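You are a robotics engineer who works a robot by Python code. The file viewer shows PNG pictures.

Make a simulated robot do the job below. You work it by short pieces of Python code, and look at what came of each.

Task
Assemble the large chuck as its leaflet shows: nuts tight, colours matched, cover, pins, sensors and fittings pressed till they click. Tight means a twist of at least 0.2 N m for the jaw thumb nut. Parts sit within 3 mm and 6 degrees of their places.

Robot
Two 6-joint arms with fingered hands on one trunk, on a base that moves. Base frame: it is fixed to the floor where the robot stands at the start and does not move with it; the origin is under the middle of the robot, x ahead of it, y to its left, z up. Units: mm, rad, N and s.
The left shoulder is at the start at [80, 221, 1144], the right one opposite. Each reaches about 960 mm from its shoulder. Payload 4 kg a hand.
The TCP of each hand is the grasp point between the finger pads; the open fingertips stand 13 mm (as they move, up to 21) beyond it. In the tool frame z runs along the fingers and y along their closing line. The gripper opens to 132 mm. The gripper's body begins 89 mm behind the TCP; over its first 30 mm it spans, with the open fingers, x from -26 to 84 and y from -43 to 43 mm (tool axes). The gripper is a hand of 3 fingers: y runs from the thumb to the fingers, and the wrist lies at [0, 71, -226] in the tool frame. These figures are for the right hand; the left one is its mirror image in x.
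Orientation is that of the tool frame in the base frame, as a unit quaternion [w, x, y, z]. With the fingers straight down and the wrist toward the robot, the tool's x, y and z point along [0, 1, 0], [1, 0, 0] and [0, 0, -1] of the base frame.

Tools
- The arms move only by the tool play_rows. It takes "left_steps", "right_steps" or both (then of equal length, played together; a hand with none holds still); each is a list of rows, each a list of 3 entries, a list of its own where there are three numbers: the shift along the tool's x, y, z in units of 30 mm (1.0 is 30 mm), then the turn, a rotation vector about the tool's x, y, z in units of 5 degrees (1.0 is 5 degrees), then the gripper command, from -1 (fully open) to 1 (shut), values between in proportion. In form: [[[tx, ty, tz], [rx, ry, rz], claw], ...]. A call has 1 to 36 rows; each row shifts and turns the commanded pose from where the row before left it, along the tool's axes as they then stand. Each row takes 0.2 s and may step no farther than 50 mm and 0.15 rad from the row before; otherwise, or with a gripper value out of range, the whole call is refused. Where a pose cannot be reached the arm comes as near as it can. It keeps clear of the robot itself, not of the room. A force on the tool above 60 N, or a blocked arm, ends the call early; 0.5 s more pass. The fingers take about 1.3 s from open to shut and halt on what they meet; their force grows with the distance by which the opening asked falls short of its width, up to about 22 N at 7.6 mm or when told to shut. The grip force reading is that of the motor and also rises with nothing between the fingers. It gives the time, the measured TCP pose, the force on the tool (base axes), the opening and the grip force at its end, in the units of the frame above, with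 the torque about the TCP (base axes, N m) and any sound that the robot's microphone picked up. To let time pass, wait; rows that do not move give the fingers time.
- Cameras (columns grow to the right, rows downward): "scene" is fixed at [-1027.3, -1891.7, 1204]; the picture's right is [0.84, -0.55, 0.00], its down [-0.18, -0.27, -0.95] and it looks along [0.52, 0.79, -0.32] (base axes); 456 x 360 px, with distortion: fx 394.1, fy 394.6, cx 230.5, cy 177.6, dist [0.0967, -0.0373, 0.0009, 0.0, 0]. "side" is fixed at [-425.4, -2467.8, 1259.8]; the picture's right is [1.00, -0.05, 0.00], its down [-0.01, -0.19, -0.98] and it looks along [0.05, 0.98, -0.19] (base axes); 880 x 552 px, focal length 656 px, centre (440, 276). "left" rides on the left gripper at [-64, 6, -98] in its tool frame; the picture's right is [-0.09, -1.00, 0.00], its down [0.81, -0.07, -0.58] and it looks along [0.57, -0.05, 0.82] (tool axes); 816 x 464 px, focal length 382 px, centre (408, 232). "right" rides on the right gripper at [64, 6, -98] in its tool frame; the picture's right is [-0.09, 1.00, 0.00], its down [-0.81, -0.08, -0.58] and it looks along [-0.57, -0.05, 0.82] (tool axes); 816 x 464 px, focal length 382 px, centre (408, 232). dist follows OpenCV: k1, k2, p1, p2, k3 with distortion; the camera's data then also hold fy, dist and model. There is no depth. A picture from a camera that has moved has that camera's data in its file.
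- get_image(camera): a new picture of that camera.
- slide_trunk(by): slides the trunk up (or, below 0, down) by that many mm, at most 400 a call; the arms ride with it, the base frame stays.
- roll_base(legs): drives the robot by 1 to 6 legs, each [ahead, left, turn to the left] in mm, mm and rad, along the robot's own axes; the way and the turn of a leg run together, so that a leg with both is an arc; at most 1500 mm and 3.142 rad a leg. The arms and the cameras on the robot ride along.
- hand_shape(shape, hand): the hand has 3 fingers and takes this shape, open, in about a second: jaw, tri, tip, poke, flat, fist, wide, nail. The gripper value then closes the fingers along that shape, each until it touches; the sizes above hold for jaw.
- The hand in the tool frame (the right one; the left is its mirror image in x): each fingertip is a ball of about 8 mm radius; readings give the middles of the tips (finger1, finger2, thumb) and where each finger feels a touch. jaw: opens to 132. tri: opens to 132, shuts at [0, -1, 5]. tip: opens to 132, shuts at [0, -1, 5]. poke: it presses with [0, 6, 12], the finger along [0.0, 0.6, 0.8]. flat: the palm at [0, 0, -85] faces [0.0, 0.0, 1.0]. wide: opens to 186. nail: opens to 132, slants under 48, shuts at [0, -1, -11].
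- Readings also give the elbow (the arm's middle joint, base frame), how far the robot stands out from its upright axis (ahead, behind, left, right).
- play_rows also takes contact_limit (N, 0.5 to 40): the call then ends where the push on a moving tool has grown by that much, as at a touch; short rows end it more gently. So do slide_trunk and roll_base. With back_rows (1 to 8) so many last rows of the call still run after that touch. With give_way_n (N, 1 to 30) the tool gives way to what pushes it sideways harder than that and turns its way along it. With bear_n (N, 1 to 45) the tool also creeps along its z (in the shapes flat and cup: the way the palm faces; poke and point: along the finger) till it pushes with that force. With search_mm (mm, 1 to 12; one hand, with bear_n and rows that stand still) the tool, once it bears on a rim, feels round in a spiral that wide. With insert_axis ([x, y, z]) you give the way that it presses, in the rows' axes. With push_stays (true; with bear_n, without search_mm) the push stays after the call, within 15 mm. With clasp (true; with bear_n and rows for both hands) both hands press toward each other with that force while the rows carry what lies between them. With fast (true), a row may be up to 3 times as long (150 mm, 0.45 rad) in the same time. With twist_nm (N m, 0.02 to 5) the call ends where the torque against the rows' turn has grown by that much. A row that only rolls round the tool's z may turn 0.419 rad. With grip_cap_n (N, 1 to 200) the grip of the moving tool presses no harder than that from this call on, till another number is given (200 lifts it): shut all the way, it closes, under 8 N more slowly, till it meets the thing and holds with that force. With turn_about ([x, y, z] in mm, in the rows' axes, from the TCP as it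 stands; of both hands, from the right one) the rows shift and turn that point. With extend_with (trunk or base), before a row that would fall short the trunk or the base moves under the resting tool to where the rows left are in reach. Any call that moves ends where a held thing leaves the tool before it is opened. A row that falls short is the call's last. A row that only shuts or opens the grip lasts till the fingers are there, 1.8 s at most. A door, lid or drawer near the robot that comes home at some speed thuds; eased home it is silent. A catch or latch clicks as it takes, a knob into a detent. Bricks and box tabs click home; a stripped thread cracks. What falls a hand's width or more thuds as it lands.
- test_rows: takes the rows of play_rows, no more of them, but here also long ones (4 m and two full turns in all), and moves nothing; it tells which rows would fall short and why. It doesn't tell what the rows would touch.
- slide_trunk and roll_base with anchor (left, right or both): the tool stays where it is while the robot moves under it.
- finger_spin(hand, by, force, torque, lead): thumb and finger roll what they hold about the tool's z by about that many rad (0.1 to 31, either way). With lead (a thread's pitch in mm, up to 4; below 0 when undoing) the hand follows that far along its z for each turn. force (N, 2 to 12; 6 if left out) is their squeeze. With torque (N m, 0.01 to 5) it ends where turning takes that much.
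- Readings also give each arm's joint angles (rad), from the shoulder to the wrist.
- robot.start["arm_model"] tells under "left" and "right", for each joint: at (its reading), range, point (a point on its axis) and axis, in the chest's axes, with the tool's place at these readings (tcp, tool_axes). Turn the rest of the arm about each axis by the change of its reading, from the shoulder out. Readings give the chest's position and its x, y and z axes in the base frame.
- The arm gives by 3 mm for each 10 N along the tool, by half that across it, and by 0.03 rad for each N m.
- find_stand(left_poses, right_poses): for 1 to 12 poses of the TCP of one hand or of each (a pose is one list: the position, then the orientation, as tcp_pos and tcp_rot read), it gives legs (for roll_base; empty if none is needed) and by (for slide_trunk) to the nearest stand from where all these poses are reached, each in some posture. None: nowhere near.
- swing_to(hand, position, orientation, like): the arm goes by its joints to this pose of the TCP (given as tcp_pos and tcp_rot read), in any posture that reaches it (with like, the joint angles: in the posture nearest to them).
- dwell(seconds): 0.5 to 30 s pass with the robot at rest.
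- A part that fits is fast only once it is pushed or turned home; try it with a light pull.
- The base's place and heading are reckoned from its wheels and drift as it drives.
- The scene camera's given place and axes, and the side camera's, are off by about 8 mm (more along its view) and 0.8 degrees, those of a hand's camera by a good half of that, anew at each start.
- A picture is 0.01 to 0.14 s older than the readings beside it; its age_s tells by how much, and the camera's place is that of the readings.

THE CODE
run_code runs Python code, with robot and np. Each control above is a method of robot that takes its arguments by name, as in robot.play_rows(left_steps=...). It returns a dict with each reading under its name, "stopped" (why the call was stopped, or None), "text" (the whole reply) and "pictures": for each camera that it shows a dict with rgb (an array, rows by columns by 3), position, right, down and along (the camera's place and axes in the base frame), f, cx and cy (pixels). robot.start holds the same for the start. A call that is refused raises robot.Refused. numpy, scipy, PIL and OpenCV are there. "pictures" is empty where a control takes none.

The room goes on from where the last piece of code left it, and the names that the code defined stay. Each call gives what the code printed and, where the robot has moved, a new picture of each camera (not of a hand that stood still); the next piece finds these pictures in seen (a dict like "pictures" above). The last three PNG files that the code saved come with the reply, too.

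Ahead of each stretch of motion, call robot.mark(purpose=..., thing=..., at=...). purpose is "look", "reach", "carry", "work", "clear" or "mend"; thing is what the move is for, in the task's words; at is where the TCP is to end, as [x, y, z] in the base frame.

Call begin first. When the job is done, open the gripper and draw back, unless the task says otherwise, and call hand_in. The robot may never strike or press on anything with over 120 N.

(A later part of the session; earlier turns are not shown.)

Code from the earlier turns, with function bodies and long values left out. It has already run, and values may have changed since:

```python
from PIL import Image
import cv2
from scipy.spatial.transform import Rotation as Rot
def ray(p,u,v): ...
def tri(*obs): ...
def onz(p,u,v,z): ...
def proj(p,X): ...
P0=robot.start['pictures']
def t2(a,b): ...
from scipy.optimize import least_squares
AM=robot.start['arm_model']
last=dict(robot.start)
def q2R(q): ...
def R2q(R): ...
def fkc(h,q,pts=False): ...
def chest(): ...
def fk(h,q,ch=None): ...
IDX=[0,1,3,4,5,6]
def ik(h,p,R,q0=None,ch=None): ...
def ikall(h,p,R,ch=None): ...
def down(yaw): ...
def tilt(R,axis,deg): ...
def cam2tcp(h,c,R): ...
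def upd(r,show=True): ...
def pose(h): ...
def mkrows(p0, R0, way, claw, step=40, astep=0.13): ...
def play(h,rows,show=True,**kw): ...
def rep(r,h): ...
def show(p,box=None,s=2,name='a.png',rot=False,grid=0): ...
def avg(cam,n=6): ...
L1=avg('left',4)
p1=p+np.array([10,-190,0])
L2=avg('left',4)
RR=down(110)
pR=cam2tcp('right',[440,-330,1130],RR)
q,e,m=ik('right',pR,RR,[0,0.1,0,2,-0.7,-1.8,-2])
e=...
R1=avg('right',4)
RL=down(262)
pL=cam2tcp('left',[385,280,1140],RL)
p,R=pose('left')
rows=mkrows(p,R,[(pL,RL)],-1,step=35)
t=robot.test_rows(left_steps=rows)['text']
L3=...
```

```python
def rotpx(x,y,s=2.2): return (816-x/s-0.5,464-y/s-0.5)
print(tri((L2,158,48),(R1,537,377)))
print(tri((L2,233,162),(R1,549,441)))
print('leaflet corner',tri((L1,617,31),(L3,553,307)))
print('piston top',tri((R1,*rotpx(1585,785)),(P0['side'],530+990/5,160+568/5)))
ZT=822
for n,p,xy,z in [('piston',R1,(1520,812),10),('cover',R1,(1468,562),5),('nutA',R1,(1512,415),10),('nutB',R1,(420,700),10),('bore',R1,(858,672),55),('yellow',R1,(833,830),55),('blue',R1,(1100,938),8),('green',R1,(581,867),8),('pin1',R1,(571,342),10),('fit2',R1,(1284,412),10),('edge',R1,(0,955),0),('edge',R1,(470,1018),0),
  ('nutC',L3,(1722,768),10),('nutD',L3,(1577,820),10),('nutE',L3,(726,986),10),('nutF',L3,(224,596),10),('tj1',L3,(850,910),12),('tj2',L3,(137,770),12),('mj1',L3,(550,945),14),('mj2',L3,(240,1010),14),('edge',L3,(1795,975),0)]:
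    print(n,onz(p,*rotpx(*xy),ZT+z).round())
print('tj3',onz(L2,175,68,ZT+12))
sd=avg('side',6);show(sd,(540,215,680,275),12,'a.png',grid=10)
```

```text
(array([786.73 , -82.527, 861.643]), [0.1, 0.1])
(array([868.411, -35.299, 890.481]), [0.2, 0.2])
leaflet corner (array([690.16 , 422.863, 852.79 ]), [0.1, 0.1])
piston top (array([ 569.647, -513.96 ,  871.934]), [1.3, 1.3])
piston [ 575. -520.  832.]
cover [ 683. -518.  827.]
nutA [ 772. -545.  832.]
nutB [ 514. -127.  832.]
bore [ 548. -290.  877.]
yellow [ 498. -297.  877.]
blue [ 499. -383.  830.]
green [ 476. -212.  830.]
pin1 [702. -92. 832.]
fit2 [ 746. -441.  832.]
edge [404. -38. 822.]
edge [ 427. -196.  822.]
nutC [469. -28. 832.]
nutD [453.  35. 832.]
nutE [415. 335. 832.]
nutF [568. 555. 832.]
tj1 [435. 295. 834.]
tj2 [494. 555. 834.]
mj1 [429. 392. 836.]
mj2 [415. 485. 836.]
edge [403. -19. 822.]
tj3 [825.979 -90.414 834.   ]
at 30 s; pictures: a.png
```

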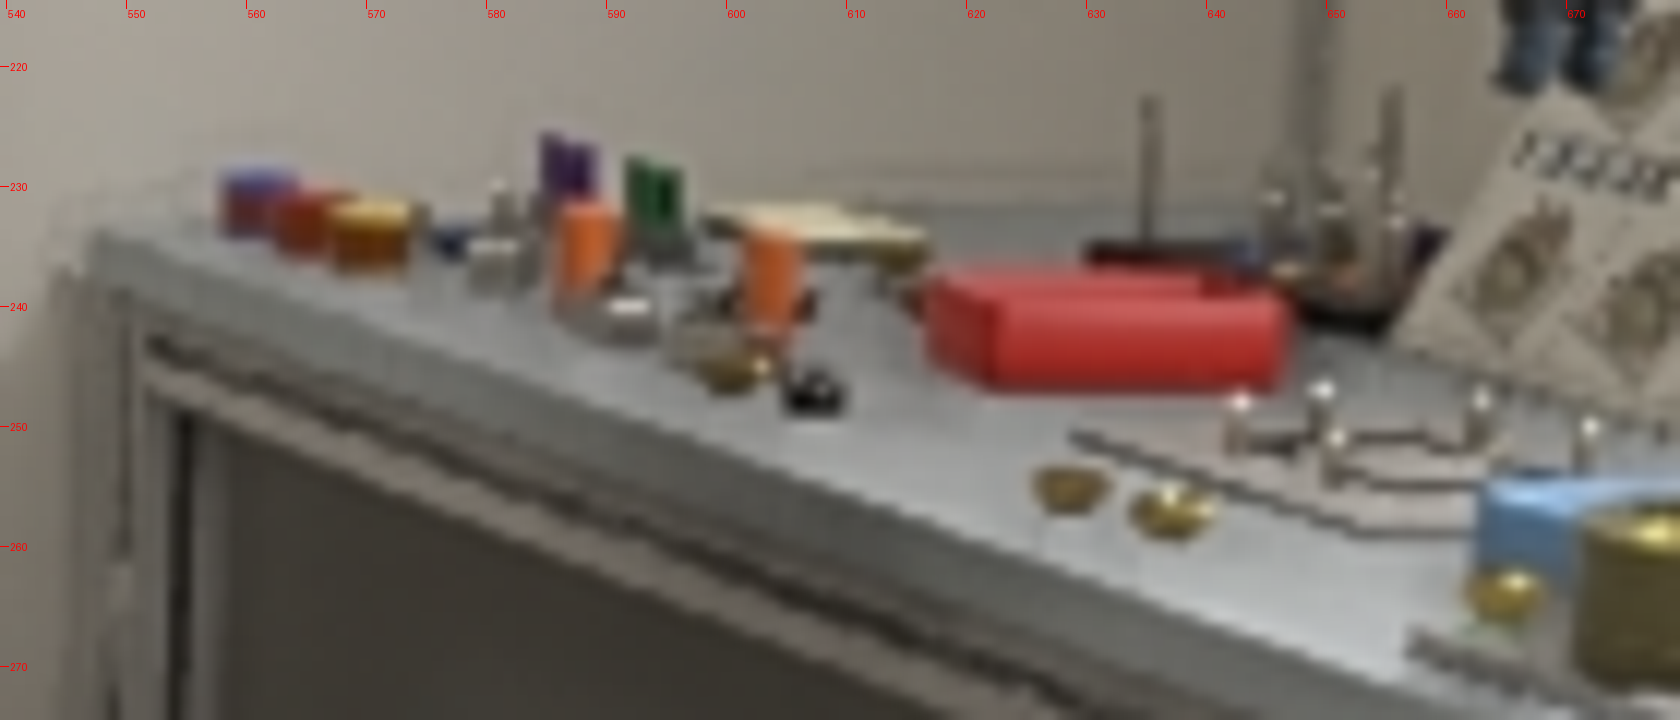

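```python
ZT=849
M={}
for n,p,xy,z in [('piston',R1,(1520,812),10),('cover',R1,(1468,562),5),('nutA',R1,(1512,415),10),('nutB',R1,(420,700),10),('bore',R1,(858,672),48),('yellow',R1,(833,830),48),('red',R1,(745,586),48),('purple',R1,(1000,616),48),('blue',R1,(1100,938),8),('green',R1,(581,867),8),('pin1',R1,(571,342),10),('fit2',R1,(1284,412),10),('edge',R1,(0,955),0),('edge2',R1,(470,1018),0),
  ('nutC',L3,(1722,768),10),('nutD',L3,(1577,820),10),('nutE',L3,(726,986),10),('nutF',L3,(224,596),10),('tj1',L3,(850,910),12),('tj1pin',L3,(901,918),12),('tj2',L3,(137,770),12),('tj2pin',L3,(135,732),12),('mj1',L3,(550,945),14),('mj2',L3,(240,1010),14),('edge3',L3,(1795,975),0),('orange1',L3,(318,805),40)]:
    M[n]=onz(p,*rotpx(*xy),ZT+z);print(n,M[n].round())
for n,uv in [('nutD',(628.5,254.5)),('nutC',(637,256.5)),('nutB',(665,263.5)),('nutE',(600.5,245)),('tj1',(607.5,247)),('orange1',(604,234))]:
    print(n,proj(sd,M[n])-uv)
for n,uv,z in [('spring',(577,234.5),7),('mj3',(580.5,236.5),7),('orange2',(588.5,232),40),('yel',(570,232),25),('mj2',(591.5,240),14),('mj1',(597,242.5),7)]:
    print(n,onz(sd,uv[0]+0,uv[1]+0,ZT+z))
for h,p in (('left',L3),('right',R1)):
    t,R=pose(h);print(R.T@(p['position']-t));print(R.T@np.c_[p['right'],p['down'],p['along']])
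```

```text
piston [ 563. -502.  859.]
cover [ 662. -501.  854.]
nutA [ 742. -526.  859.]
nutB [ 507. -145.  859.]
bore [ 539. -293.  897.]
yellow [ 494. -299.  897.]
red [ 558. -250.  897.]
purple [ 569. -331.  897.]
blue [ 494. -379.  857.]
green [ 473. -222.  857.]
pin1 [ 678. -113.  859.]
fit2 [ 718. -431.  859.]
edge [407. -63. 849.]
edge2 [ 428. -207.  849.]
nutC [461.  -0. 859.]
nutD [447.  57. 859.]
nutE [412. 330. 859.]
nutF [551. 531. 859.]
tj1 [430. 293. 861.]
tj1pin [427. 278. 861.]
tj2 [484. 531. 861.]
tj2pin [497. 537. 861.]
mj1 [424. 382. 863.]
mj2 [412. 467. 863.]
edge3 [401.   6. 849.]
orange1 [461. 448. 889.]
nutD [-0.144 -5.069]
nutC [-0.052 -4.804]
nutB [-2.03  -5.658]
nutE [-0.74  -5.165]
tj1 [-1.057 -6.466]
orange1 [-0.803 -4.44 ]
spring [363.638 532.111 856.   ]
mj3 [362.009 463.12  856.   ]
orange2 [370.955 366.801 889.   ]
yel [318.498 485.699 874.   ]
mj2 [366.714 299.578 863.   ]
mj1 [383.138 272.06  856.   ]
[-63.611   4.437 -97.784]
[[-0.093  0.816  0.571]
 [-0.996 -0.076 -0.053]
 [ 0.    -0.574  0.819]]
[ 63.75    5.296 -98.628]
[[-0.091 -0.815 -0.572]
 [ 0.996 -0.074 -0.054]
 [ 0.001 -0.575  0.819]]
at 30 s; pictures: none, as the robot has not moved
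```

```python
for n,uv,z in [('spring',(577,234.5),7),('mj3',(580.5,236.5),7),('orange2',(588.5,232),40),('yel',(570,232),25),('mj2_',(591.5,240),14),('mj1_',(597,242.5),7)]:
    M[n]=onz(sd,uv[0]-0.8,uv[1]-5.0,ZT+z);print(n,M[n])
for h in ('left','right'):
  for i in range(2):
    g=robot.get_image(camera=h);p=g['pictures'][h] if 'pictures' in g else g
    t,R=pose(h);print(h,t,p['position'],R.T@(p['position']-t),p['along'])
print(g.keys());print(g['text'])
def ikf(h,p,R,ch):
    q0=[0,0.3,0,1.4,-0.6,-1.3,-1.8] 
    if h=='left':
        sh=ch[0]+ch[1]@np.array([78,221,0])
    else: sh=ch[0]+ch[1]@np.array([78,-221,0])
    d=ch[1].T@(np.array(p)-sh);a=np.arctan2(d[1],d[0]);q0[0]=a if h=='left' else -a
    return ik(h,p,R,q0,ch)
def yawrange(h,p,ch,mm=0.08):
    ok=[]
    for y in range(-90,450,10):
        if h=='left' and not 120<=y<=420: continue
        if h=='right' and not -60<=y<=240: continue
        q,e,m=ikf(h,p,down(y),ch)
        if e<0.5 and m>mm: ok.append(y)
    return (ok[0],ok[-1],len(ok)) if ok else None
for h in ('left','right'):
    print(h,last[h+'_joint angles'])
```

```text
spring [407.278 717.117 856.   ]
mj3 [404.531 639.747 856.   ]
orange2 [416.711 546.883 889.   ]
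yel [360.866 673.328 874.   ]
mj2_ [407.886 459.957 863.   ]
mj1_ [424.023 426.621 856.   ]
left [ 445.5  277.1 1042.6] [ 381.3  281.5 1140. ] [-63.611   4.437 -97.784] [ 0.578 -0.026 -0.816]
left [ 445.5  277.1 1042.6] [ 381.3  281.5 1140. ] [-63.611   4.437 -97.784] [ 0.578 -0.026 -0.816]
right [ 502.3 -313.7 1032.3] [ 439.3 -330.1 1129.8] [ 64.614   6.143 -97.63 ] [ 0.558  0.145 -0.817]
right [ 502.3 -313.7 1032.3] [ 439.3 -330.1 1129.8] [ 64.614   6.143 -97.63 ] [ 0.558  0.145 -0.817]
dict_keys(['stopped', 'text', 'taken', 'pictures'])
taken
left [-0.038, 0.017, 0.0, 2.124, -0.752, -1.934, -2.021]
right [0.065, 0.115, 0.0, 1.974, -0.639, -1.723, -2.204]
at 30 s; pictures: none, as the robot has not moved
```

```python
import time
def stand(x,y,th,z): return (np.array([x,y,z]),Rot.from_euler('z',th).as_matrix())
t0=time.time()
Lp={'spring':[410,730,860],'mj3':[405,645,860],'mj2':[410,465,860],'mj1':[424,382,860],'tj1':[430,293,860],'tj2':[484,531,860],'nutF':[551,531,860],'bore':[539,-293,905],'slotR':[520,-335,905],'slotF':[585,-287,905],'borehi':[539,-293,990]}
Rp={'piston':[563,-502,880],'cover':[662,-501,860],'nutA':[742,-526,860],'bore':[539,-293,905],'pin1':[678,-113,875],'fit2':[718,-431,870],'tj3':[800,-80,860],'nutD':[447,57,860]}
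for st in [(100,-60,0.0,1440),(130,-60,0.0,1480)]:
    ch=stand(*st);print(st)
    print('  L',{k:yawrange('left',v,ch) for k,v in Lp.items()})
    print('  R',{k:yawrange('right',v,ch) for k,v in Rp.items()})
print(time.time()-t0)
```

```text
(100, -60, 0.0, 1440)
  L {'spring': (150, 340, 13), 'mj3': (130, 360, 17), 'mj2': (140, 330, 11), 'mj1': (130, 320, 11), 'tj1': (220, 300, 9), 'tj2': (130, 340, 15), 'nutF': (120, 340, 16), 'bore': (140, 410, 17), 'slotR': (140, 410, 18), 'slotF': (150, 420, 18), 'borehi': (150, 400, 9)}
  R {'piston': (50, 240, 12), 'cover': (40, 240, 14), 'nutA': (60, 240, 12), 'bore': (90, 160, 8), 'pin1': (-60, 180, 12), 'fit2': (40, 240, 14), 'tj3': (140, 180, 5), 'nutD': (-50, 220, 13)}
(130, -60, 0.0, 1480)
  L {'spring': (170, 330, 12), 'mj3': (120, 390, 22), 'mj2': (130, 340, 14), 'mj1': (120, 330, 14), 'tj1': (120, 310, 11), 'tj2': (120, 350, 17), 'nutF': (120, 350, 18), 'bore': (140, 420, 26), 'slotR': (140, 410, 17), 'slotF': (140, 420, 18), 'borehi': (140, 400, 11)}
  R {'piston': (40, 240, 13), 'cover': (30, 240, 15), 'nutA': (60, 240, 13), 'bore': (90, 160, 8), 'pin1': (-60, 190, 15), 'fit2': (-60, 240, 17), 'tj3': (130, 190, 7), 'nutD': (-60, 220, 15)}
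69.95939540863037
at 30 s; pictures: none, as the robot has not moved
```

```python
def rv(a,t):
    K=np.array([[0,-a[2],a[1]],[a[2],0,-a[0]],[-a[1],a[0],0]]);return np.eye(3)+np.sin(t)*K+(1-np.cos(t))*K@K
KZ={}
for h in ('left','right'):
    m=AM[h];R=np.eye(3);t=np.zeros(3);P=[];A=[]
    for i in range(7):
        p=np.array(m['point'][i]);P.append(R@p+t);a=np.array(m['axis'][i])
        if i==2: A.append(a);continue
        a=a/np.linalg.norm(a);A.append(R@a);Ri=rv(a,-m['at'][i]);t=R@(p-Ri@p)+t;R=R@Ri
    tcp,T=fkc(h,np.zeros(7))
    KZ[h]=dict(P=np.array(P),A=np.array(A),T=T,w=T.T@(P[5]-tcp),rg=np.array(m['range']))
    print(h,np.array(P).round(1),np.array(A).round(3),KZ[h]['w'],sep='\n')
def aik(h,p,R,ch=None,flip=-1):
    c,C=ch or chest();K=KZ[h];P=K['P'];A=K['A']
    Rc=C.T@R;W=C.T@(np.array(p,float)-c)+Rc@K['w']-P[1]
    a=np.arctan2(W[1],W[0]);q0=a*np.sign(A[0][2])
    r=np.hypot(W[0],W[1]);z=W[2]
    u=P[3]-P[1];f=P[5]-P[3];l1=np.hypot(u[0],u[2]);l2=np.hypot(f[0],f[2])
    cc=(r*r+z*z-l1*l1-l2*l2)/(2*l1*l2)
    if abs(cc)>1: return None,-9
    b=np.arccos(cc);a1=np.arctan2(z,r)-np.arctan2(l2*np.sin(b),l1+l2*np.cos(b))
    au=np.arctan2(u[2],u[0]);af=np.arctan2(f[2],f[0])
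    q1=a1-au;q3=b-(af-au)
    R3=rv(A[0],q0)@rv(A[1],q1)@rv(A[3],q3)
    Mx=R3.T@Rc@K['T'].T
    e1=A[4];e2=A[5]-e1*(A[5]@e1);e2/=np.linalg.norm(e2);B=np.c_[e1,e2,np.cross(e1,e2)]
    N=B.T@Mx@B;s6=np.sign(A[6]@e1)
    q5=flip*np.arccos(np.clip(N[0,0],-1,1));s=np.sin(q5)
    q4=np.arctan2(N[1,0]/s,-N[2,0]/s);q6=s6*np.arctan2(N[0,1]/s,N[0,2]/s)
    q=np.array([q0,q1,0,q3,q4,q5,q6]);rg=K['rg']
    return q,float(np.min(np.minimum(q-rg[:,0],rg[:,1]-q)[IDX]))
for h in ('left','right'): print(aik(h,*pose(h)),last[h+'_joint angles'])
def yawrange(h,p,ch,mm=0.1):
    ok=[]
    for y in (range(100,460,5) if h=='left' else range(-100,260,5)):
        q,m=aik(h,p,down(y),ch)
        if m>mm and q[6]<0.6 and q[3]>0.35: ok.append(y)
    return (ok[0],ok[-1]) if ok else None
for st in [(0,0,0,1490),(100,-60,0.0,1440),(130,-60,0.0,1480),(130,-120,0.0,1480),(130,-120,0.0,1520),(100,-150,0.0,1490)]:
    ch=stand(*st);print(st)
    print('  L',{k:yawrange('left',v,ch) for k,v in Lp.items()})
    print('  R',{k:yawrange('right',v,ch) for k,v in Rp.items()})
```

```text
left
[[  77.8  220.8  103.9]
 [  78.   220.8    0.3]
 [  78.2  220.9 -112.2]
 [ 116.6  220.8 -374.6]
 [  78.9  220.8 -484.1]
 [  79.2  220.8 -716.7]
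 [  79.3  220.8 -786.7]]
[[-0.002  0.     1.   ]
 [ 0.    -1.     0.   ]
 [ 0.     0.     0.   ]
 [ 0.    -1.     0.   ]
 [-0.002 -0.     1.   ]
 [-0.    -1.     0.   ]
 [-0.002  0.     1.   ]]
[   0.019   70.722 -225.62 ]
right
[[  77.8 -220.9  103.9]
 [  78.  -220.8    0.3]
 [  78.2 -220.9 -112.2]
 [ 116.5 -220.9 -374.7]
 [  78.8 -220.9 -484.2]
 [  79.2 -220.9 -716.8]
 [  79.3 -220.9 -786.9]]
[[ 0.002  0.    -1.   ]
 [ 0.    -1.    -0.   ]
 [ 0.     0.     0.   ]
 [ 0.    -1.    -0.   ]
 [ 0.002  0.    -1.   ]
 [ 0.    -1.     0.   ]
 [ 0.002  0.    -1.   ]]
[  -0.      70.764 -225.624]
(array([-0.038,  0.021,  0.   ,  2.123, -0.754, -1.936, -2.025]), 0.07124543516861248) [-0.038, 0.017, 0.0, 2.124, -0.752, -1.934, -2.021]
(array([ 0.066,  0.118,  0.   ,  1.973, -0.637, -1.725, -2.207]), 0.281713943882423) [0.065, 0.115, 0.0, 1.974, -0.639, -1.723, -2.204]
(0, 0, 0, 1490)
  L {'spring': (250, 310), 'mj3': (245, 450), 'mj2': (230, 325), 'mj1': (215, 315), 'tj1': (205, 300), 'tj2': (230, 355), 'nutF': (225, 320), 'bore': (140, 145), 'slotR': None, 'slotF': None, 'borehi': (145, 195)}
  R {'piston': (25, 140), 'cover': (120, 145), 'nutA': None, 'bore': (65, 160), 'pin1': (110, 180), 'fit2': None, 'tj3': None, 'nutD': (100, 205)}
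(100, -60, 0.0, 1440)
  L {'spring': (260, 340), 'mj3': (260, 365), 'mj2': (245, 330), 'mj1': (235, 315), 'tj1': (220, 300), 'tj2': (245, 335), 'nutF': (235, 340), 'bore': (140, 245), 'slotR': (140, 250), 'slotF': (145, 255), 'borehi': (145, 220)}
  R {'piston': (55, 135), 'cover': (40, 145), 'nutA': (65, 145), 'bore': (90, 165), 'pin1': (90, 185), 'fit2': (40, 150), 'tj3': (135, 185), 'nutD': (130, 220)}
(130, -60, 0.0, 1480)
  L {'spring': (260, 330), 'mj3': (260, 385), 'mj2': (250, 340), 'mj1': (235, 330), 'tj1': (220, 310), 'tj2': (245, 350), 'nutF': (240, 355), 'bore': (140, 260), 'slotR': (135, 245), 'slotF': (140, 255), 'borehi': (140, 225)}
  R {'piston': (45, 135), 'cover': (30, 140), 'nutA': (60, 145), 'bore': (85, 165), 'pin1': (85, 185), 'fit2': (30, 150), 'tj3': (135, 190), 'nutD': (125, 225)}
(130, -120, 0.0, 1480)
  L {'spring': (260, 280), 'mj3': (260, 355), 'mj2': (255, 350), 'mj1': (245, 335), 'tj1': (230, 325), 'tj2': (250, 365), 'nutF': (245, 365), 'bore': (145, 240), 'slotR': (140, 240), 'slotF': (145, 250), 'borehi': (145, 220)}
  R {'piston': (55, 145), 'cover': (40, 150), 'nutA': (45, 150), 'bore': (95, 175), 'pin1': (80, 195), 'fit2': (45, 160), 'tj3': (160, 195), 'nutD': (125, 225)}
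(130, -120, 0.0, 1520)
  L {'spring': None, 'mj3': (260, 330), 'mj2': (250, 365), 'mj1': (245, 350), 'tj1': (230, 335), 'tj2': (250, 455), 'nutF': (240, 335), 'bore': (140, 255), 'slotR': (135, 340), 'slotF': (145, 350), 'borehi': (145, 230)}
  R {'piston': (45, 145), 'cover': (-55, 150), 'nutA': (70, 150), 'bore': (85, 175), 'pin1': (-15, 195), 'fit2': (-50, 160), 'tj3': None, 'nutD': (105, 230)}
(100, -150, 0.0, 1490)
  L {'spring': None, 'mj3': (260, 315), 'mj2': (250, 355), 'mj1': (245, 340), 'tj1': (230, 325), 'tj2': (250, 355), 'nutF': (240, 315), 'bore': (145, 250), 'slotR': (145, 250), 'slotF': (150, 260), 'borehi': (150, 225)}
  R {'piston': (55, 150), 'cover': (35, 155), 'nutA': (75, 155), 'bore': (95, 180), 'pin1': (85, 195), 'fit2': (-45, 160), 'tj3': None, 'nutD': (105, 225)}
at 30 s; pictures: none, as the robot has not moved
```

```python
robot.mark(purpose='reach',thing='piston',at=[632,-384,1032])
r=upd(robot.roll_base(legs=[[130,-70,0]]));rep(r,'right');rep(r,'left');print(last['robot x, y, heading'],last['chest position'])
R2=avg('right',4);L4=avg('left',4)
```

```text
t 31.9 stopped: None
t=31.9 right pos [ 630.6 -384.2 1032.7] yaw 110.0 z [ 0.002  0.002 -1.   ] F [0.4, -0.4, 0.5] T [0.01, -0.02, 0.01] gap 132.0 gf 0.0 stopped: None
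   | stops so far: 1, the hardest at 66 N
t=31.9 left pos [ 573.6  205.8 1042.7] yaw -98.1 z [ 0.002  0.004 -1.   ] F [-0.3, -0.1, 0.0] T [0.0, 0.04, -0.03] gap 132.2 gf 0.0 stopped: None
   | stops so far: 1, the hardest at 66 N
[125.6, -70.6, -0.002] [131.8, -69.9, 1490.9]
at 32 s; pictures: scene, right, left, side
```

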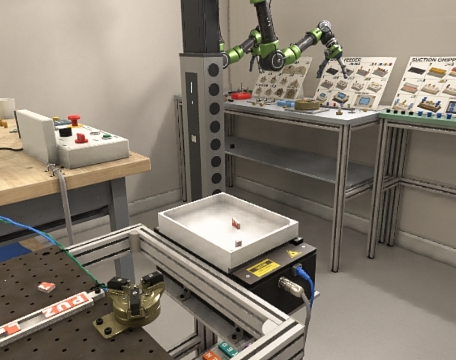

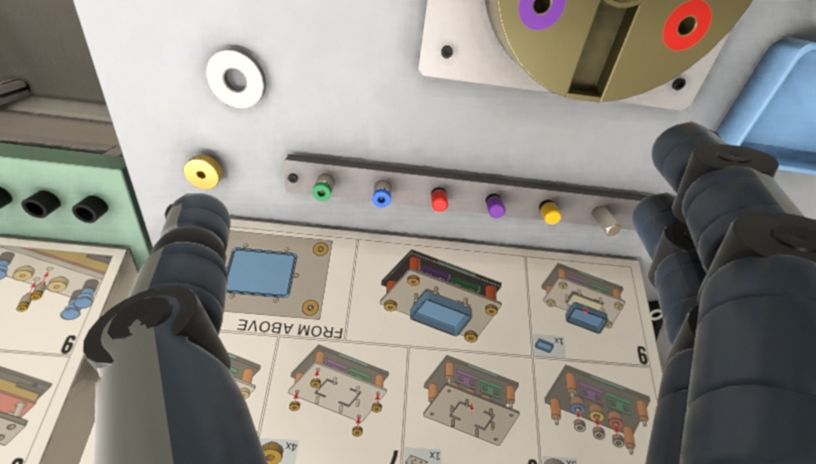

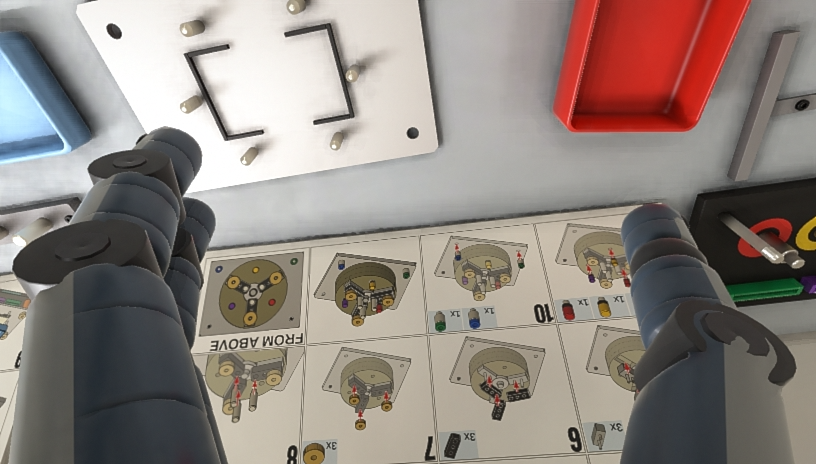

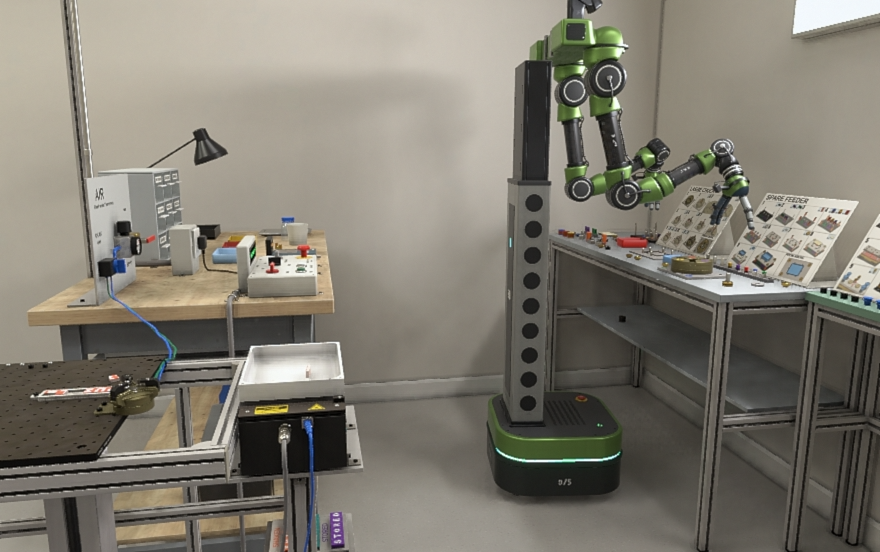

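```python
from scipy.ndimage import map_coordinates,gaussian_filter1d
from PIL import ImageDraw
def samp(p,uv):
    im=p['rgb'].astype(float);uv=np.asarray(uv)
    return np.stack([map_coordinates(im[...,k],[uv[...,1],uv[...,0]],order=1,mode='nearest') for k in range(3)],-1)
def rays(p,uv):
    uv=np.asarray(uv,float);d=np.outer((uv[:,0]-p['cx'])/p['f'],p['right'])+np.outer((uv[:,1]-p['cy'])/p['f'],p['down'])+p['along'];return d
def onzs(p,uv,z):
    d=rays(p,uv);return p['position']+d*((z-p['position'][2])/d[:,2])[:,None]
def edges(p,C,r,w=1.5,n=72,arc=(0,360),ming=4):
    a=np.radians(np.linspace(arc[0],arc[1],n,endpoint=False));rr=np.arange(r-w,r+w+1e-6,0.05)
    X=np.array(C)+rr[None,:,None]*np.stack([np.cos(a),np.sin(a),0*a],-1)[:,None,:]
    uv=proj(p,X);I=samp(p,uv);g=np.linalg.norm(gaussian_filter1d(I,5,axis=1,order=1,mode='nearest'),axis=-1)*20
    k=g.argmax(1);ok=(k>2)&(k<len(rr)-3)&(g.max(1)>ming)
    e=uv[np.arange(n),k];ok&=(e[:,0]>1)&(e[:,0]<814)&(e[:,1]>1)&(e[:,1]<462)
    return e[ok]
def fitc(p,C,r,w=2,arc=(0,360),fixr=False,it=3,n=72):
    C=np.array(C,float)
    for i in range(it):
        e=edges(p,C,r,w if i==0 else max(0.8,w/2),arc=arc,n=n);X=onzs(p,e,C[2])
        f=lambda x:np.hypot(X[:,0]-x[0],X[:,1]-x[1])-(r if fixr else x[2])
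        s=least_squares(f,[C[0],C[1],r],loss='cauchy',f_scale=0.15);C[:2]=s.x[:2];r=r if fixr else s.x[2]
    inl=np.abs(s.fun)<0.35
    return dict(C=C,r=r,e=e[inl],n=int(inl.sum()),uv=proj(p,C))
def rect(p,C,half=40,s=10,name=None,marks=(),circ=(),grid=10):
    # top view on the plane z=C[2]; up = +x, left = +y
    n=int(2*half*s);g=(np.arange(n)+0.5)/s-half
    X=np.stack([C[0]-g[:,None]+0*g[None,:],C[1]-g[None,:]+0*g[:,None],np.full((n,n),C[2])],-1)
    uv=proj(p,X).astype(np.float32);im=Image.fromarray(cv2.remap(p['rgb'],uv[...,0],uv[...,1],cv2.INTER_CUBIC))
    d=ImageDraw.Draw(im);f=lambda x,y:((C[1]-y+half)*s,(C[0]-x+half)*s)
    if grid:
        for x in np.arange(np.ceil((C[0]-half)/grid)*grid,C[0]+half,grid):
            v=f(x,0)[1];d.line([(0,v),(8,v)],fill='red');d.text((10,v-5),'%d'%x,fill='red')
        for y in np.arange(np.ceil((C[1]-half)/grid)*grid,C[1]+half,grid):
            u=f(0,y)[0];d.line([(u,0),(u,8)],fill='red');d.text((u-10,10),'%d'%y,fill='red')
    for m in marks:
        u,v=f(m[0],m[1]);d.line([(u-5,v),(u+5,v)],fill='cyan');d.line([(u,v-5),(u,v+5)],fill='cyan')
    for m,r in circ:
        u,v=f(m[0],m[1]);d.ellipse([u-r*s,v-r*s,u+r*s,v+r*s],outline='magenta')
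    if name: im.save(name)
    return im
def cat(ims,name):
    W=sum(i.size[0] for i in ims);H=max(i.size[1] for i in ims);o=Image.new('RGB',(W,H));x=0
    for i in ims:o.paste(i,(x,0));x+=i.size[0]
    o.save(name)
for n,a,b in [('red',(477,197),(687,25)),('purple',(361,183),(541,3)),('screwR',(314,192),(447,51)),('screwL',(508,213.5),(679,84)),('cover',(148,208),(235,78)),('nutA',(128,275),(203,174)),('redsens',(326,302),(439,204))]:
    print(n,tri((R1,*a),(R2,*b)))
rect(R1,[540,-295,895],110,5,'a.png')
cat([rect(R1,[563,-502,859],30,12),rect(R2,[662,-501,854],30,12)],'b.png')
```

```text
red (array([ 556.004, -250.741,  902.729]), [0.9, 0.9])
purple (array([ 566.2  , -329.752,  901.928]), [1.0, 1.0])
screwR (array([ 605.533, -364.497,  862.408]), [1.2, 1.2])
screwL (array([ 585.743, -205.141,  860.537]), [1.2, 1.2])
cover (array([ 658.84 , -498.089,  857.92 ]), [0.8, 0.8])
nutA (array([ 734.065, -519.115,  866.594]), [1.4, 1.4])
redsens (array([ 707.181, -338.746,  880.215]), [0.1, 0.1])
at 32 s; pictures: a.png, b.png
```

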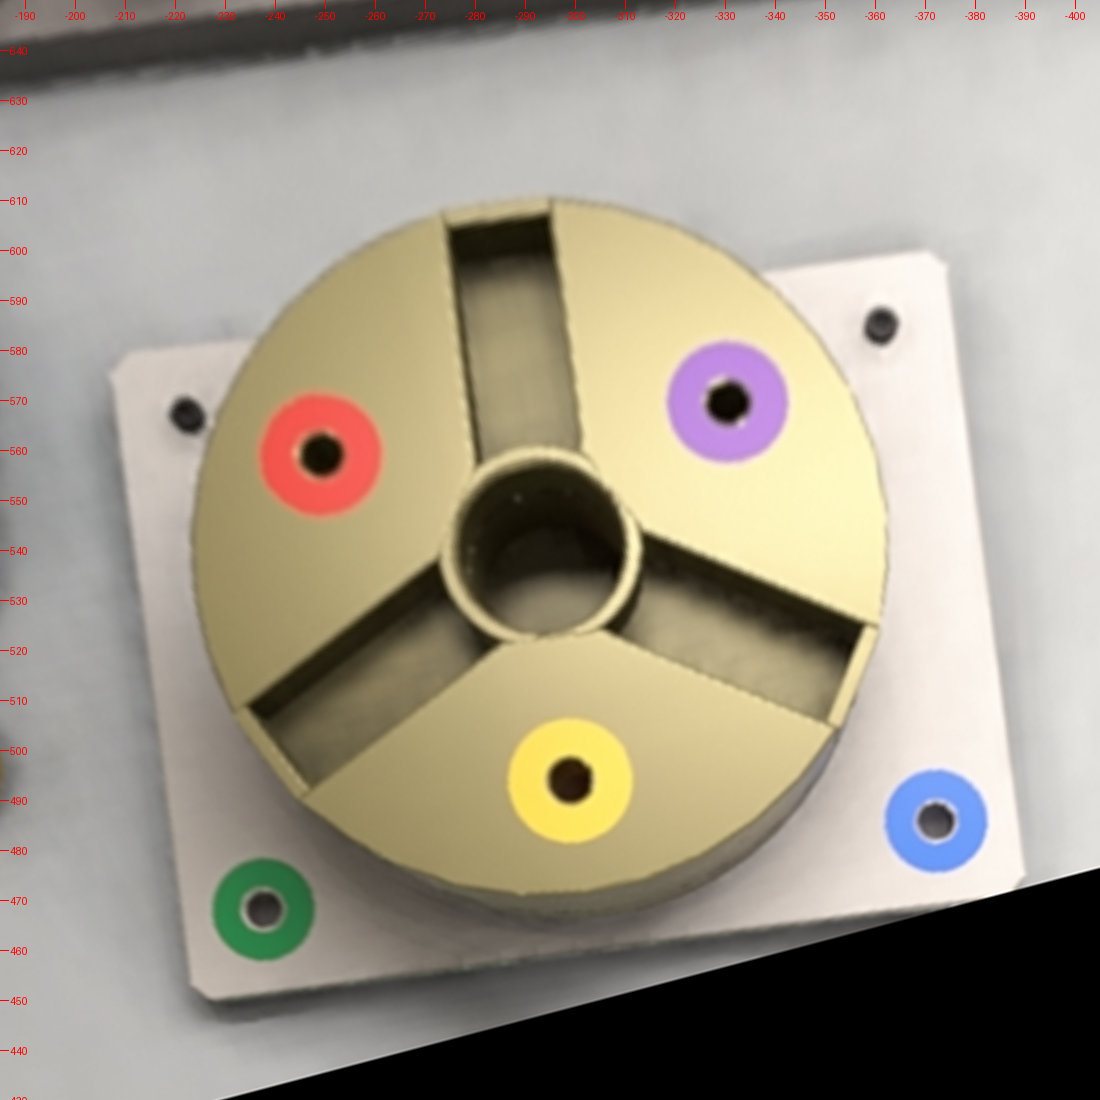

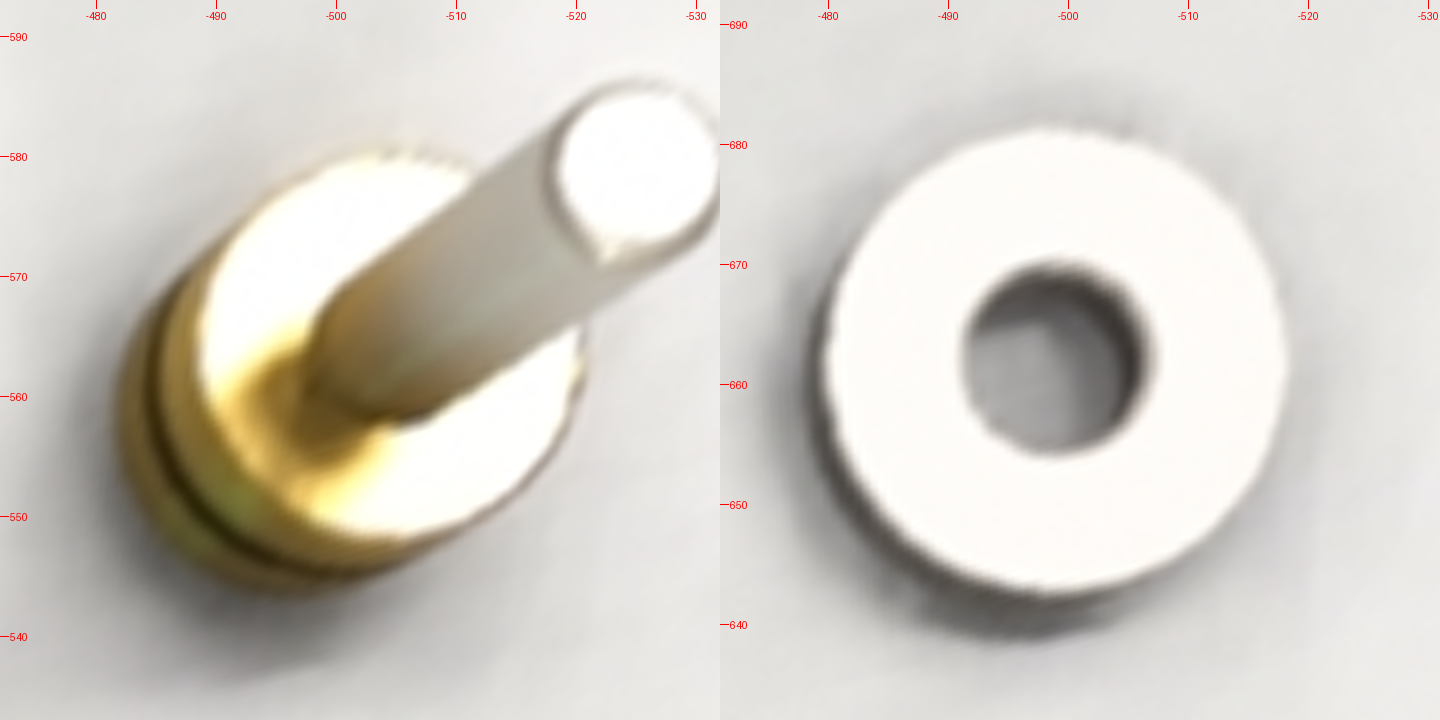

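```python
GR={'left':-1,'right':-1}
def go(h,way,step=35,astep=0.12,hold=0,test=True,start=None,show=True,**kw):
    p,R=start or pose(h)
    rows=mkrows(p,R,way,GR[h],step,astep)
    rows+= [[[0,0,0],[0,0,0],rows[-1][2]]]*hold
    if test:
        t=robot.test_rows(**{h+'_steps':rows})['text']
        if 'fall short' in t: print(t);raise RuntimeError('short')
    r=play(h,rows,show,**kw);GR[h]=rows[-1][2]
    return r
def gv(gap): return 1-2*gap/132
V={'left':[],'right':[]}
def snap(h,n=4):
    p=avg(h,n);p['tcp'],p['R']=pose(h);p['tips']=np.array(last[h+'_fingertips']);p['h']=h;p['q']=last[h+'_joint angles'];V[h].append(p);return p
R2['tcp'],R2['R']=pose('right');R2['h']='right';V['right'].append(R2)
L4['tcp'],L4['R']=pose('left');L4['h']='left';V['left'].append(L4)
robot.mark(purpose='reach',thing='piston',at=[560,-499,893])
r=upd(robot.hand_shape(shape='tri',hand='right'));print(last['right_fingertips'])
r=go('right',[([557,-499,940],down(90),gv(50))],hold=2);print(last['right_fingertips'])
R3=snap('right');t,R=pose('right');print(R.T@(R3['position']-t))
```

```text
t 32.9 stopped: None
[[11.2, 73.8, 5.0], [-12.0, 74.0, 5.2], [0.6, -74.9, 4.2]]
t=34.8 right pos [ 554.8 -500.6  940.5] yaw 90.0 z [-0.002  0.002 -1.   ] F [0.4, 0.2, 0.1] T [-0.01, -0.01, -0.02] gap 44.8 gf 0.1 stopped: None
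   | right joints allow a turn about the tool's z of: [0.698, -0.873]
   | stops so far: 1, the hardest at 66 N
[[11.3, 29.6, 5.4], [-11.8, 30.3, 5.0], [0.5, -29.8, 4.5]]
[ 63.794   6.594 -96.86 ]
at 35 s; pictures: scene, right, side
```

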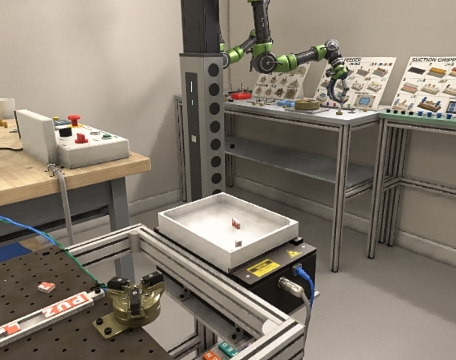

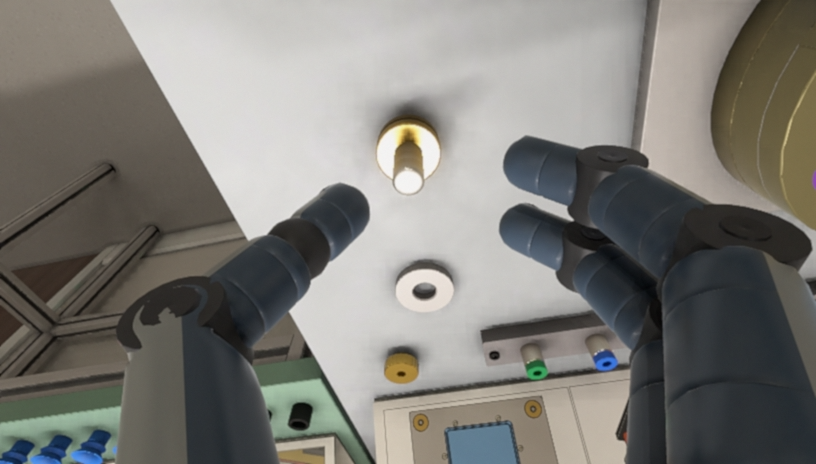

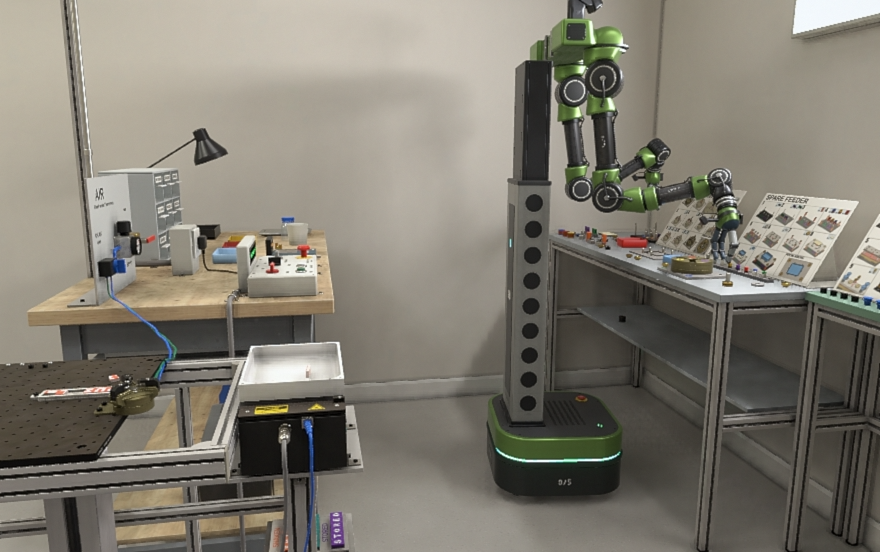

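```python
def overlay(p,pts=(),box=None,s=3,name='a.png',tips=True,circ=()):
    im=Image.fromarray(p['rgb']);box=box or (0,0,816,464)
    im=im.crop(box).resize((int((box[2]-box[0])*s),int((box[3]-box[1])*s)),Image.BICUBIC);d=ImageDraw.Draw(im)
    f=lambda uv:((uv[0]-box[0]+0.5)*s,(uv[1]-box[1]+0.5)*s)
    for X in pts:
        u,v=f(proj(p,X));d.line([(u-7,v),(u+7,v)],fill='red');d.line([(u,v-7),(u,v+7)],fill='red')
    for C,r in circ:
        a=np.linspace(0,2*np.pi,49);X=np.array(C)+r*np.stack([np.cos(a),np.sin(a),0*a],-1)
        d.line([f(uv) for uv in proj(p,X)],fill='magenta')
    if tips and 'tips' in p:
        for t in p['tips']:
            X=p['tcp']+p['R']@t;dv=X-p['position'];n=dv/np.linalg.norm(dv);e1=np.cross(n,[1,0.1,0]);e1/=np.linalg.norm(e1);e2=np.cross(n,e1)
            a=np.linspace(0,2*np.pi,37);Y=X+8*(np.outer(np.cos(a),e1)+np.outer(np.sin(a),e2))
            d.line([f(uv) for uv in proj(p,Y)],fill='yellow')
    g=20 if s>=3 else 50
    for u in range(-(-box[0]//g)*g,box[2],g): x=f((u,0))[0];d.line([(x,0),(x,6)],fill='red');d.text((x+2,6),str(u),fill='red')
    for v in range(-(-box[1]//g)*g,box[3],g): y=f((0,v))[1];d.line([(0,y),(6,y)],fill='red');d.text((8,y-5),str(v),fill='red')
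    if name: im.save(name)
    return im
overlay(R3,box=(270,100,650,400),s=4)
def tric(views,C,r,**kw):
    C=np.array(C,float)
    for i in range(3):
        fs=[fitc(p,C,r,**kw) for p in views]
        C,res=tri(*[(p,*f['uv']) for p,f in zip(views,fs)]);r=np.mean([f['r'] for f in fs])
    return C,res,[round(f['r'],2) for f in fs],[f['n'] for f in fs]
print('cover',tri((R2,235,78),(R3,424.5,291)),tric([R2,R3],[660,-498,857],19))
print('screw',tri((R2,292,178),(R3,494,355)))
print('green',tri((R2,322,193),(R3,537,371)))
print('blue',tri((R2,381,199),(R3,606,362)))
print('nutA',tri((R2,203,174),(R3,401,374)))
print('rodtop',tri((R1,*rotpx(1588,785)),(R3,408,180)))
```

```text
cover (array([ 658.517, -497.141,  862.674]), [1.6, 1.6]) (array([ 661.571, -498.702,  854.515]), [0.1, 0.1], [np.float64(19.09), np.float64(18.67)], [72, 32])
screw (array([ 721.667, -452.66 ,  866.669]), [1.0, 1.0])
green (array([ 719.538, -427.1  ,  882.631]), [1.2, 1.2])
blue (array([ 713.231, -383.587,  883.236]), [1.2, 1.2])
nutA (array([ 735.164, -519.368,  867.663]), [1.9, 1.9])
rodtop (array([ 562.338, -500.291,  894.625]), [2.3, 2.3])
at 35 s; pictures: a.png
```

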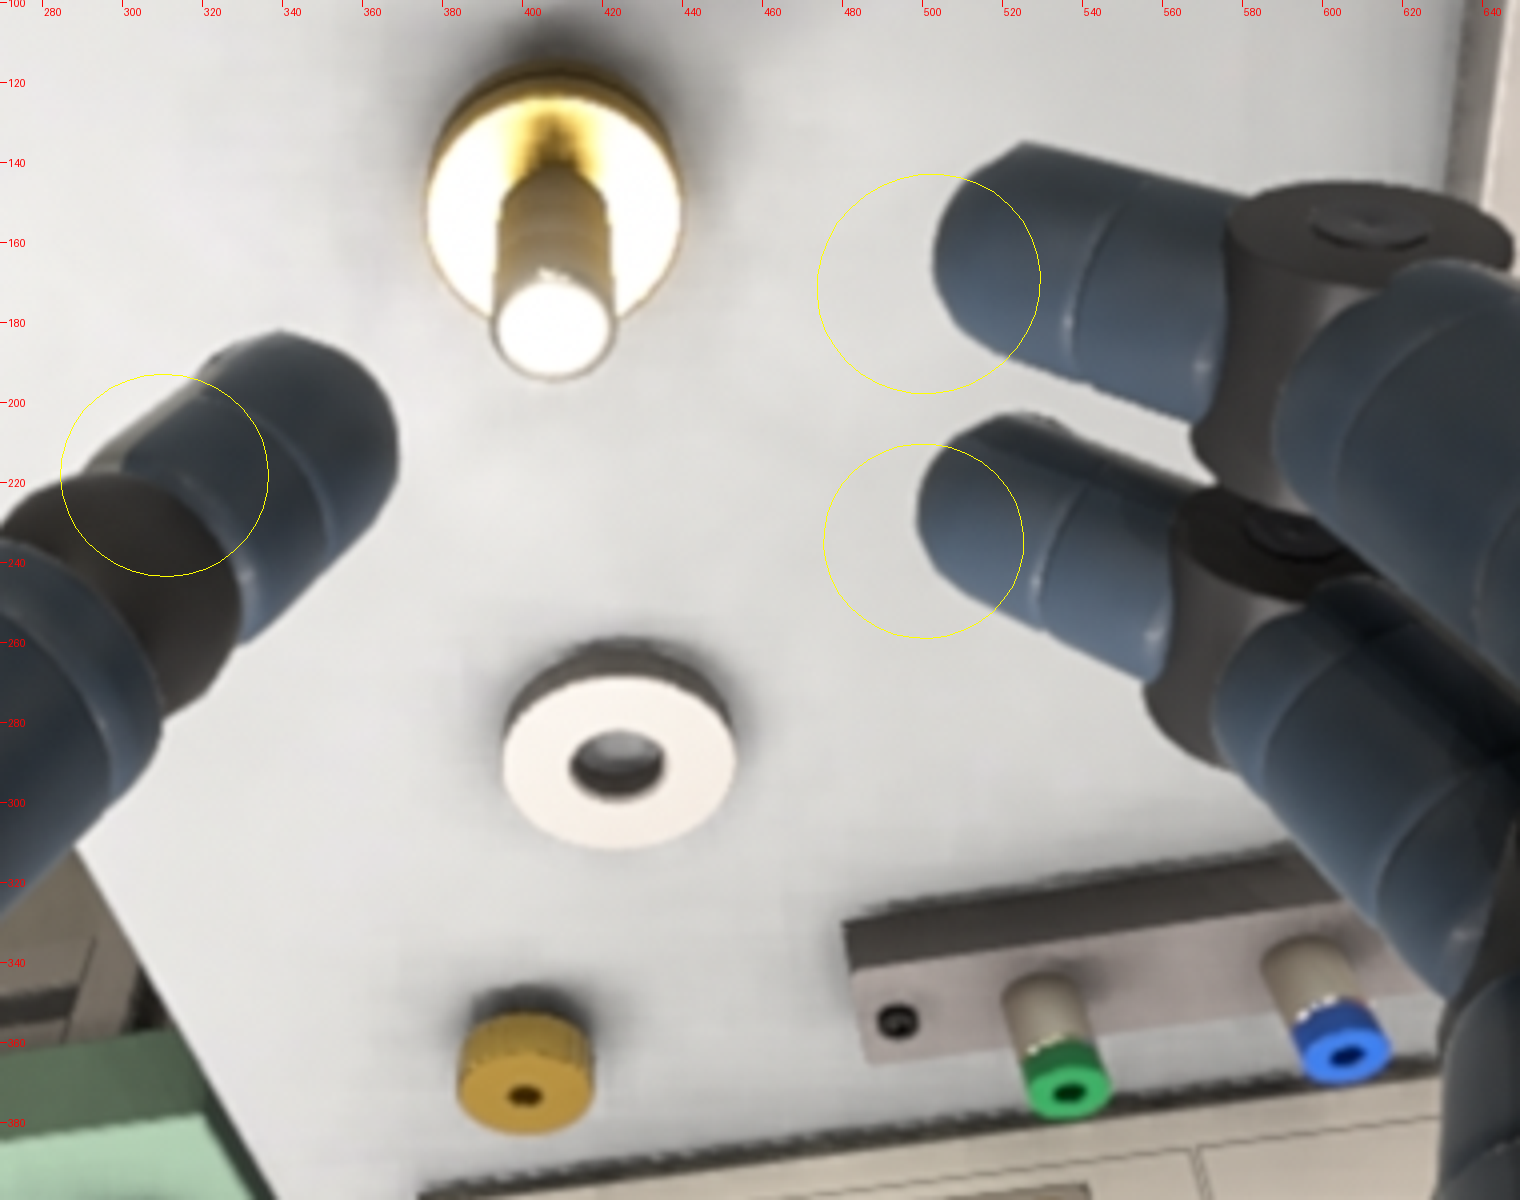

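```python
R2['tips']=np.array([[11.2,73.8,5.0],[-12.0,74.0,5.2],[0.6,-74.9,4.2]]);L4['tips']=np.array(last['left_fingertips'])
cat([overlay(R2,box=(130,160,270,280),s=6,name=None),overlay(R2,box=(590,100,740,280),s=6,name=None)],'a.png')
cat([overlay(L4,box=(100,100,250,280),s=6,name=None),overlay(L4,box=(590,170,730,290),s=6,name=None)],'b.png')
print(L4['tips'])
```

```text
[[-12.3  73.3   4.6]
 [ 12.   73.8   5.7]
 [ -0.3 -75.4   4.2]]
at 35 s; pictures: a.png, b.png
```

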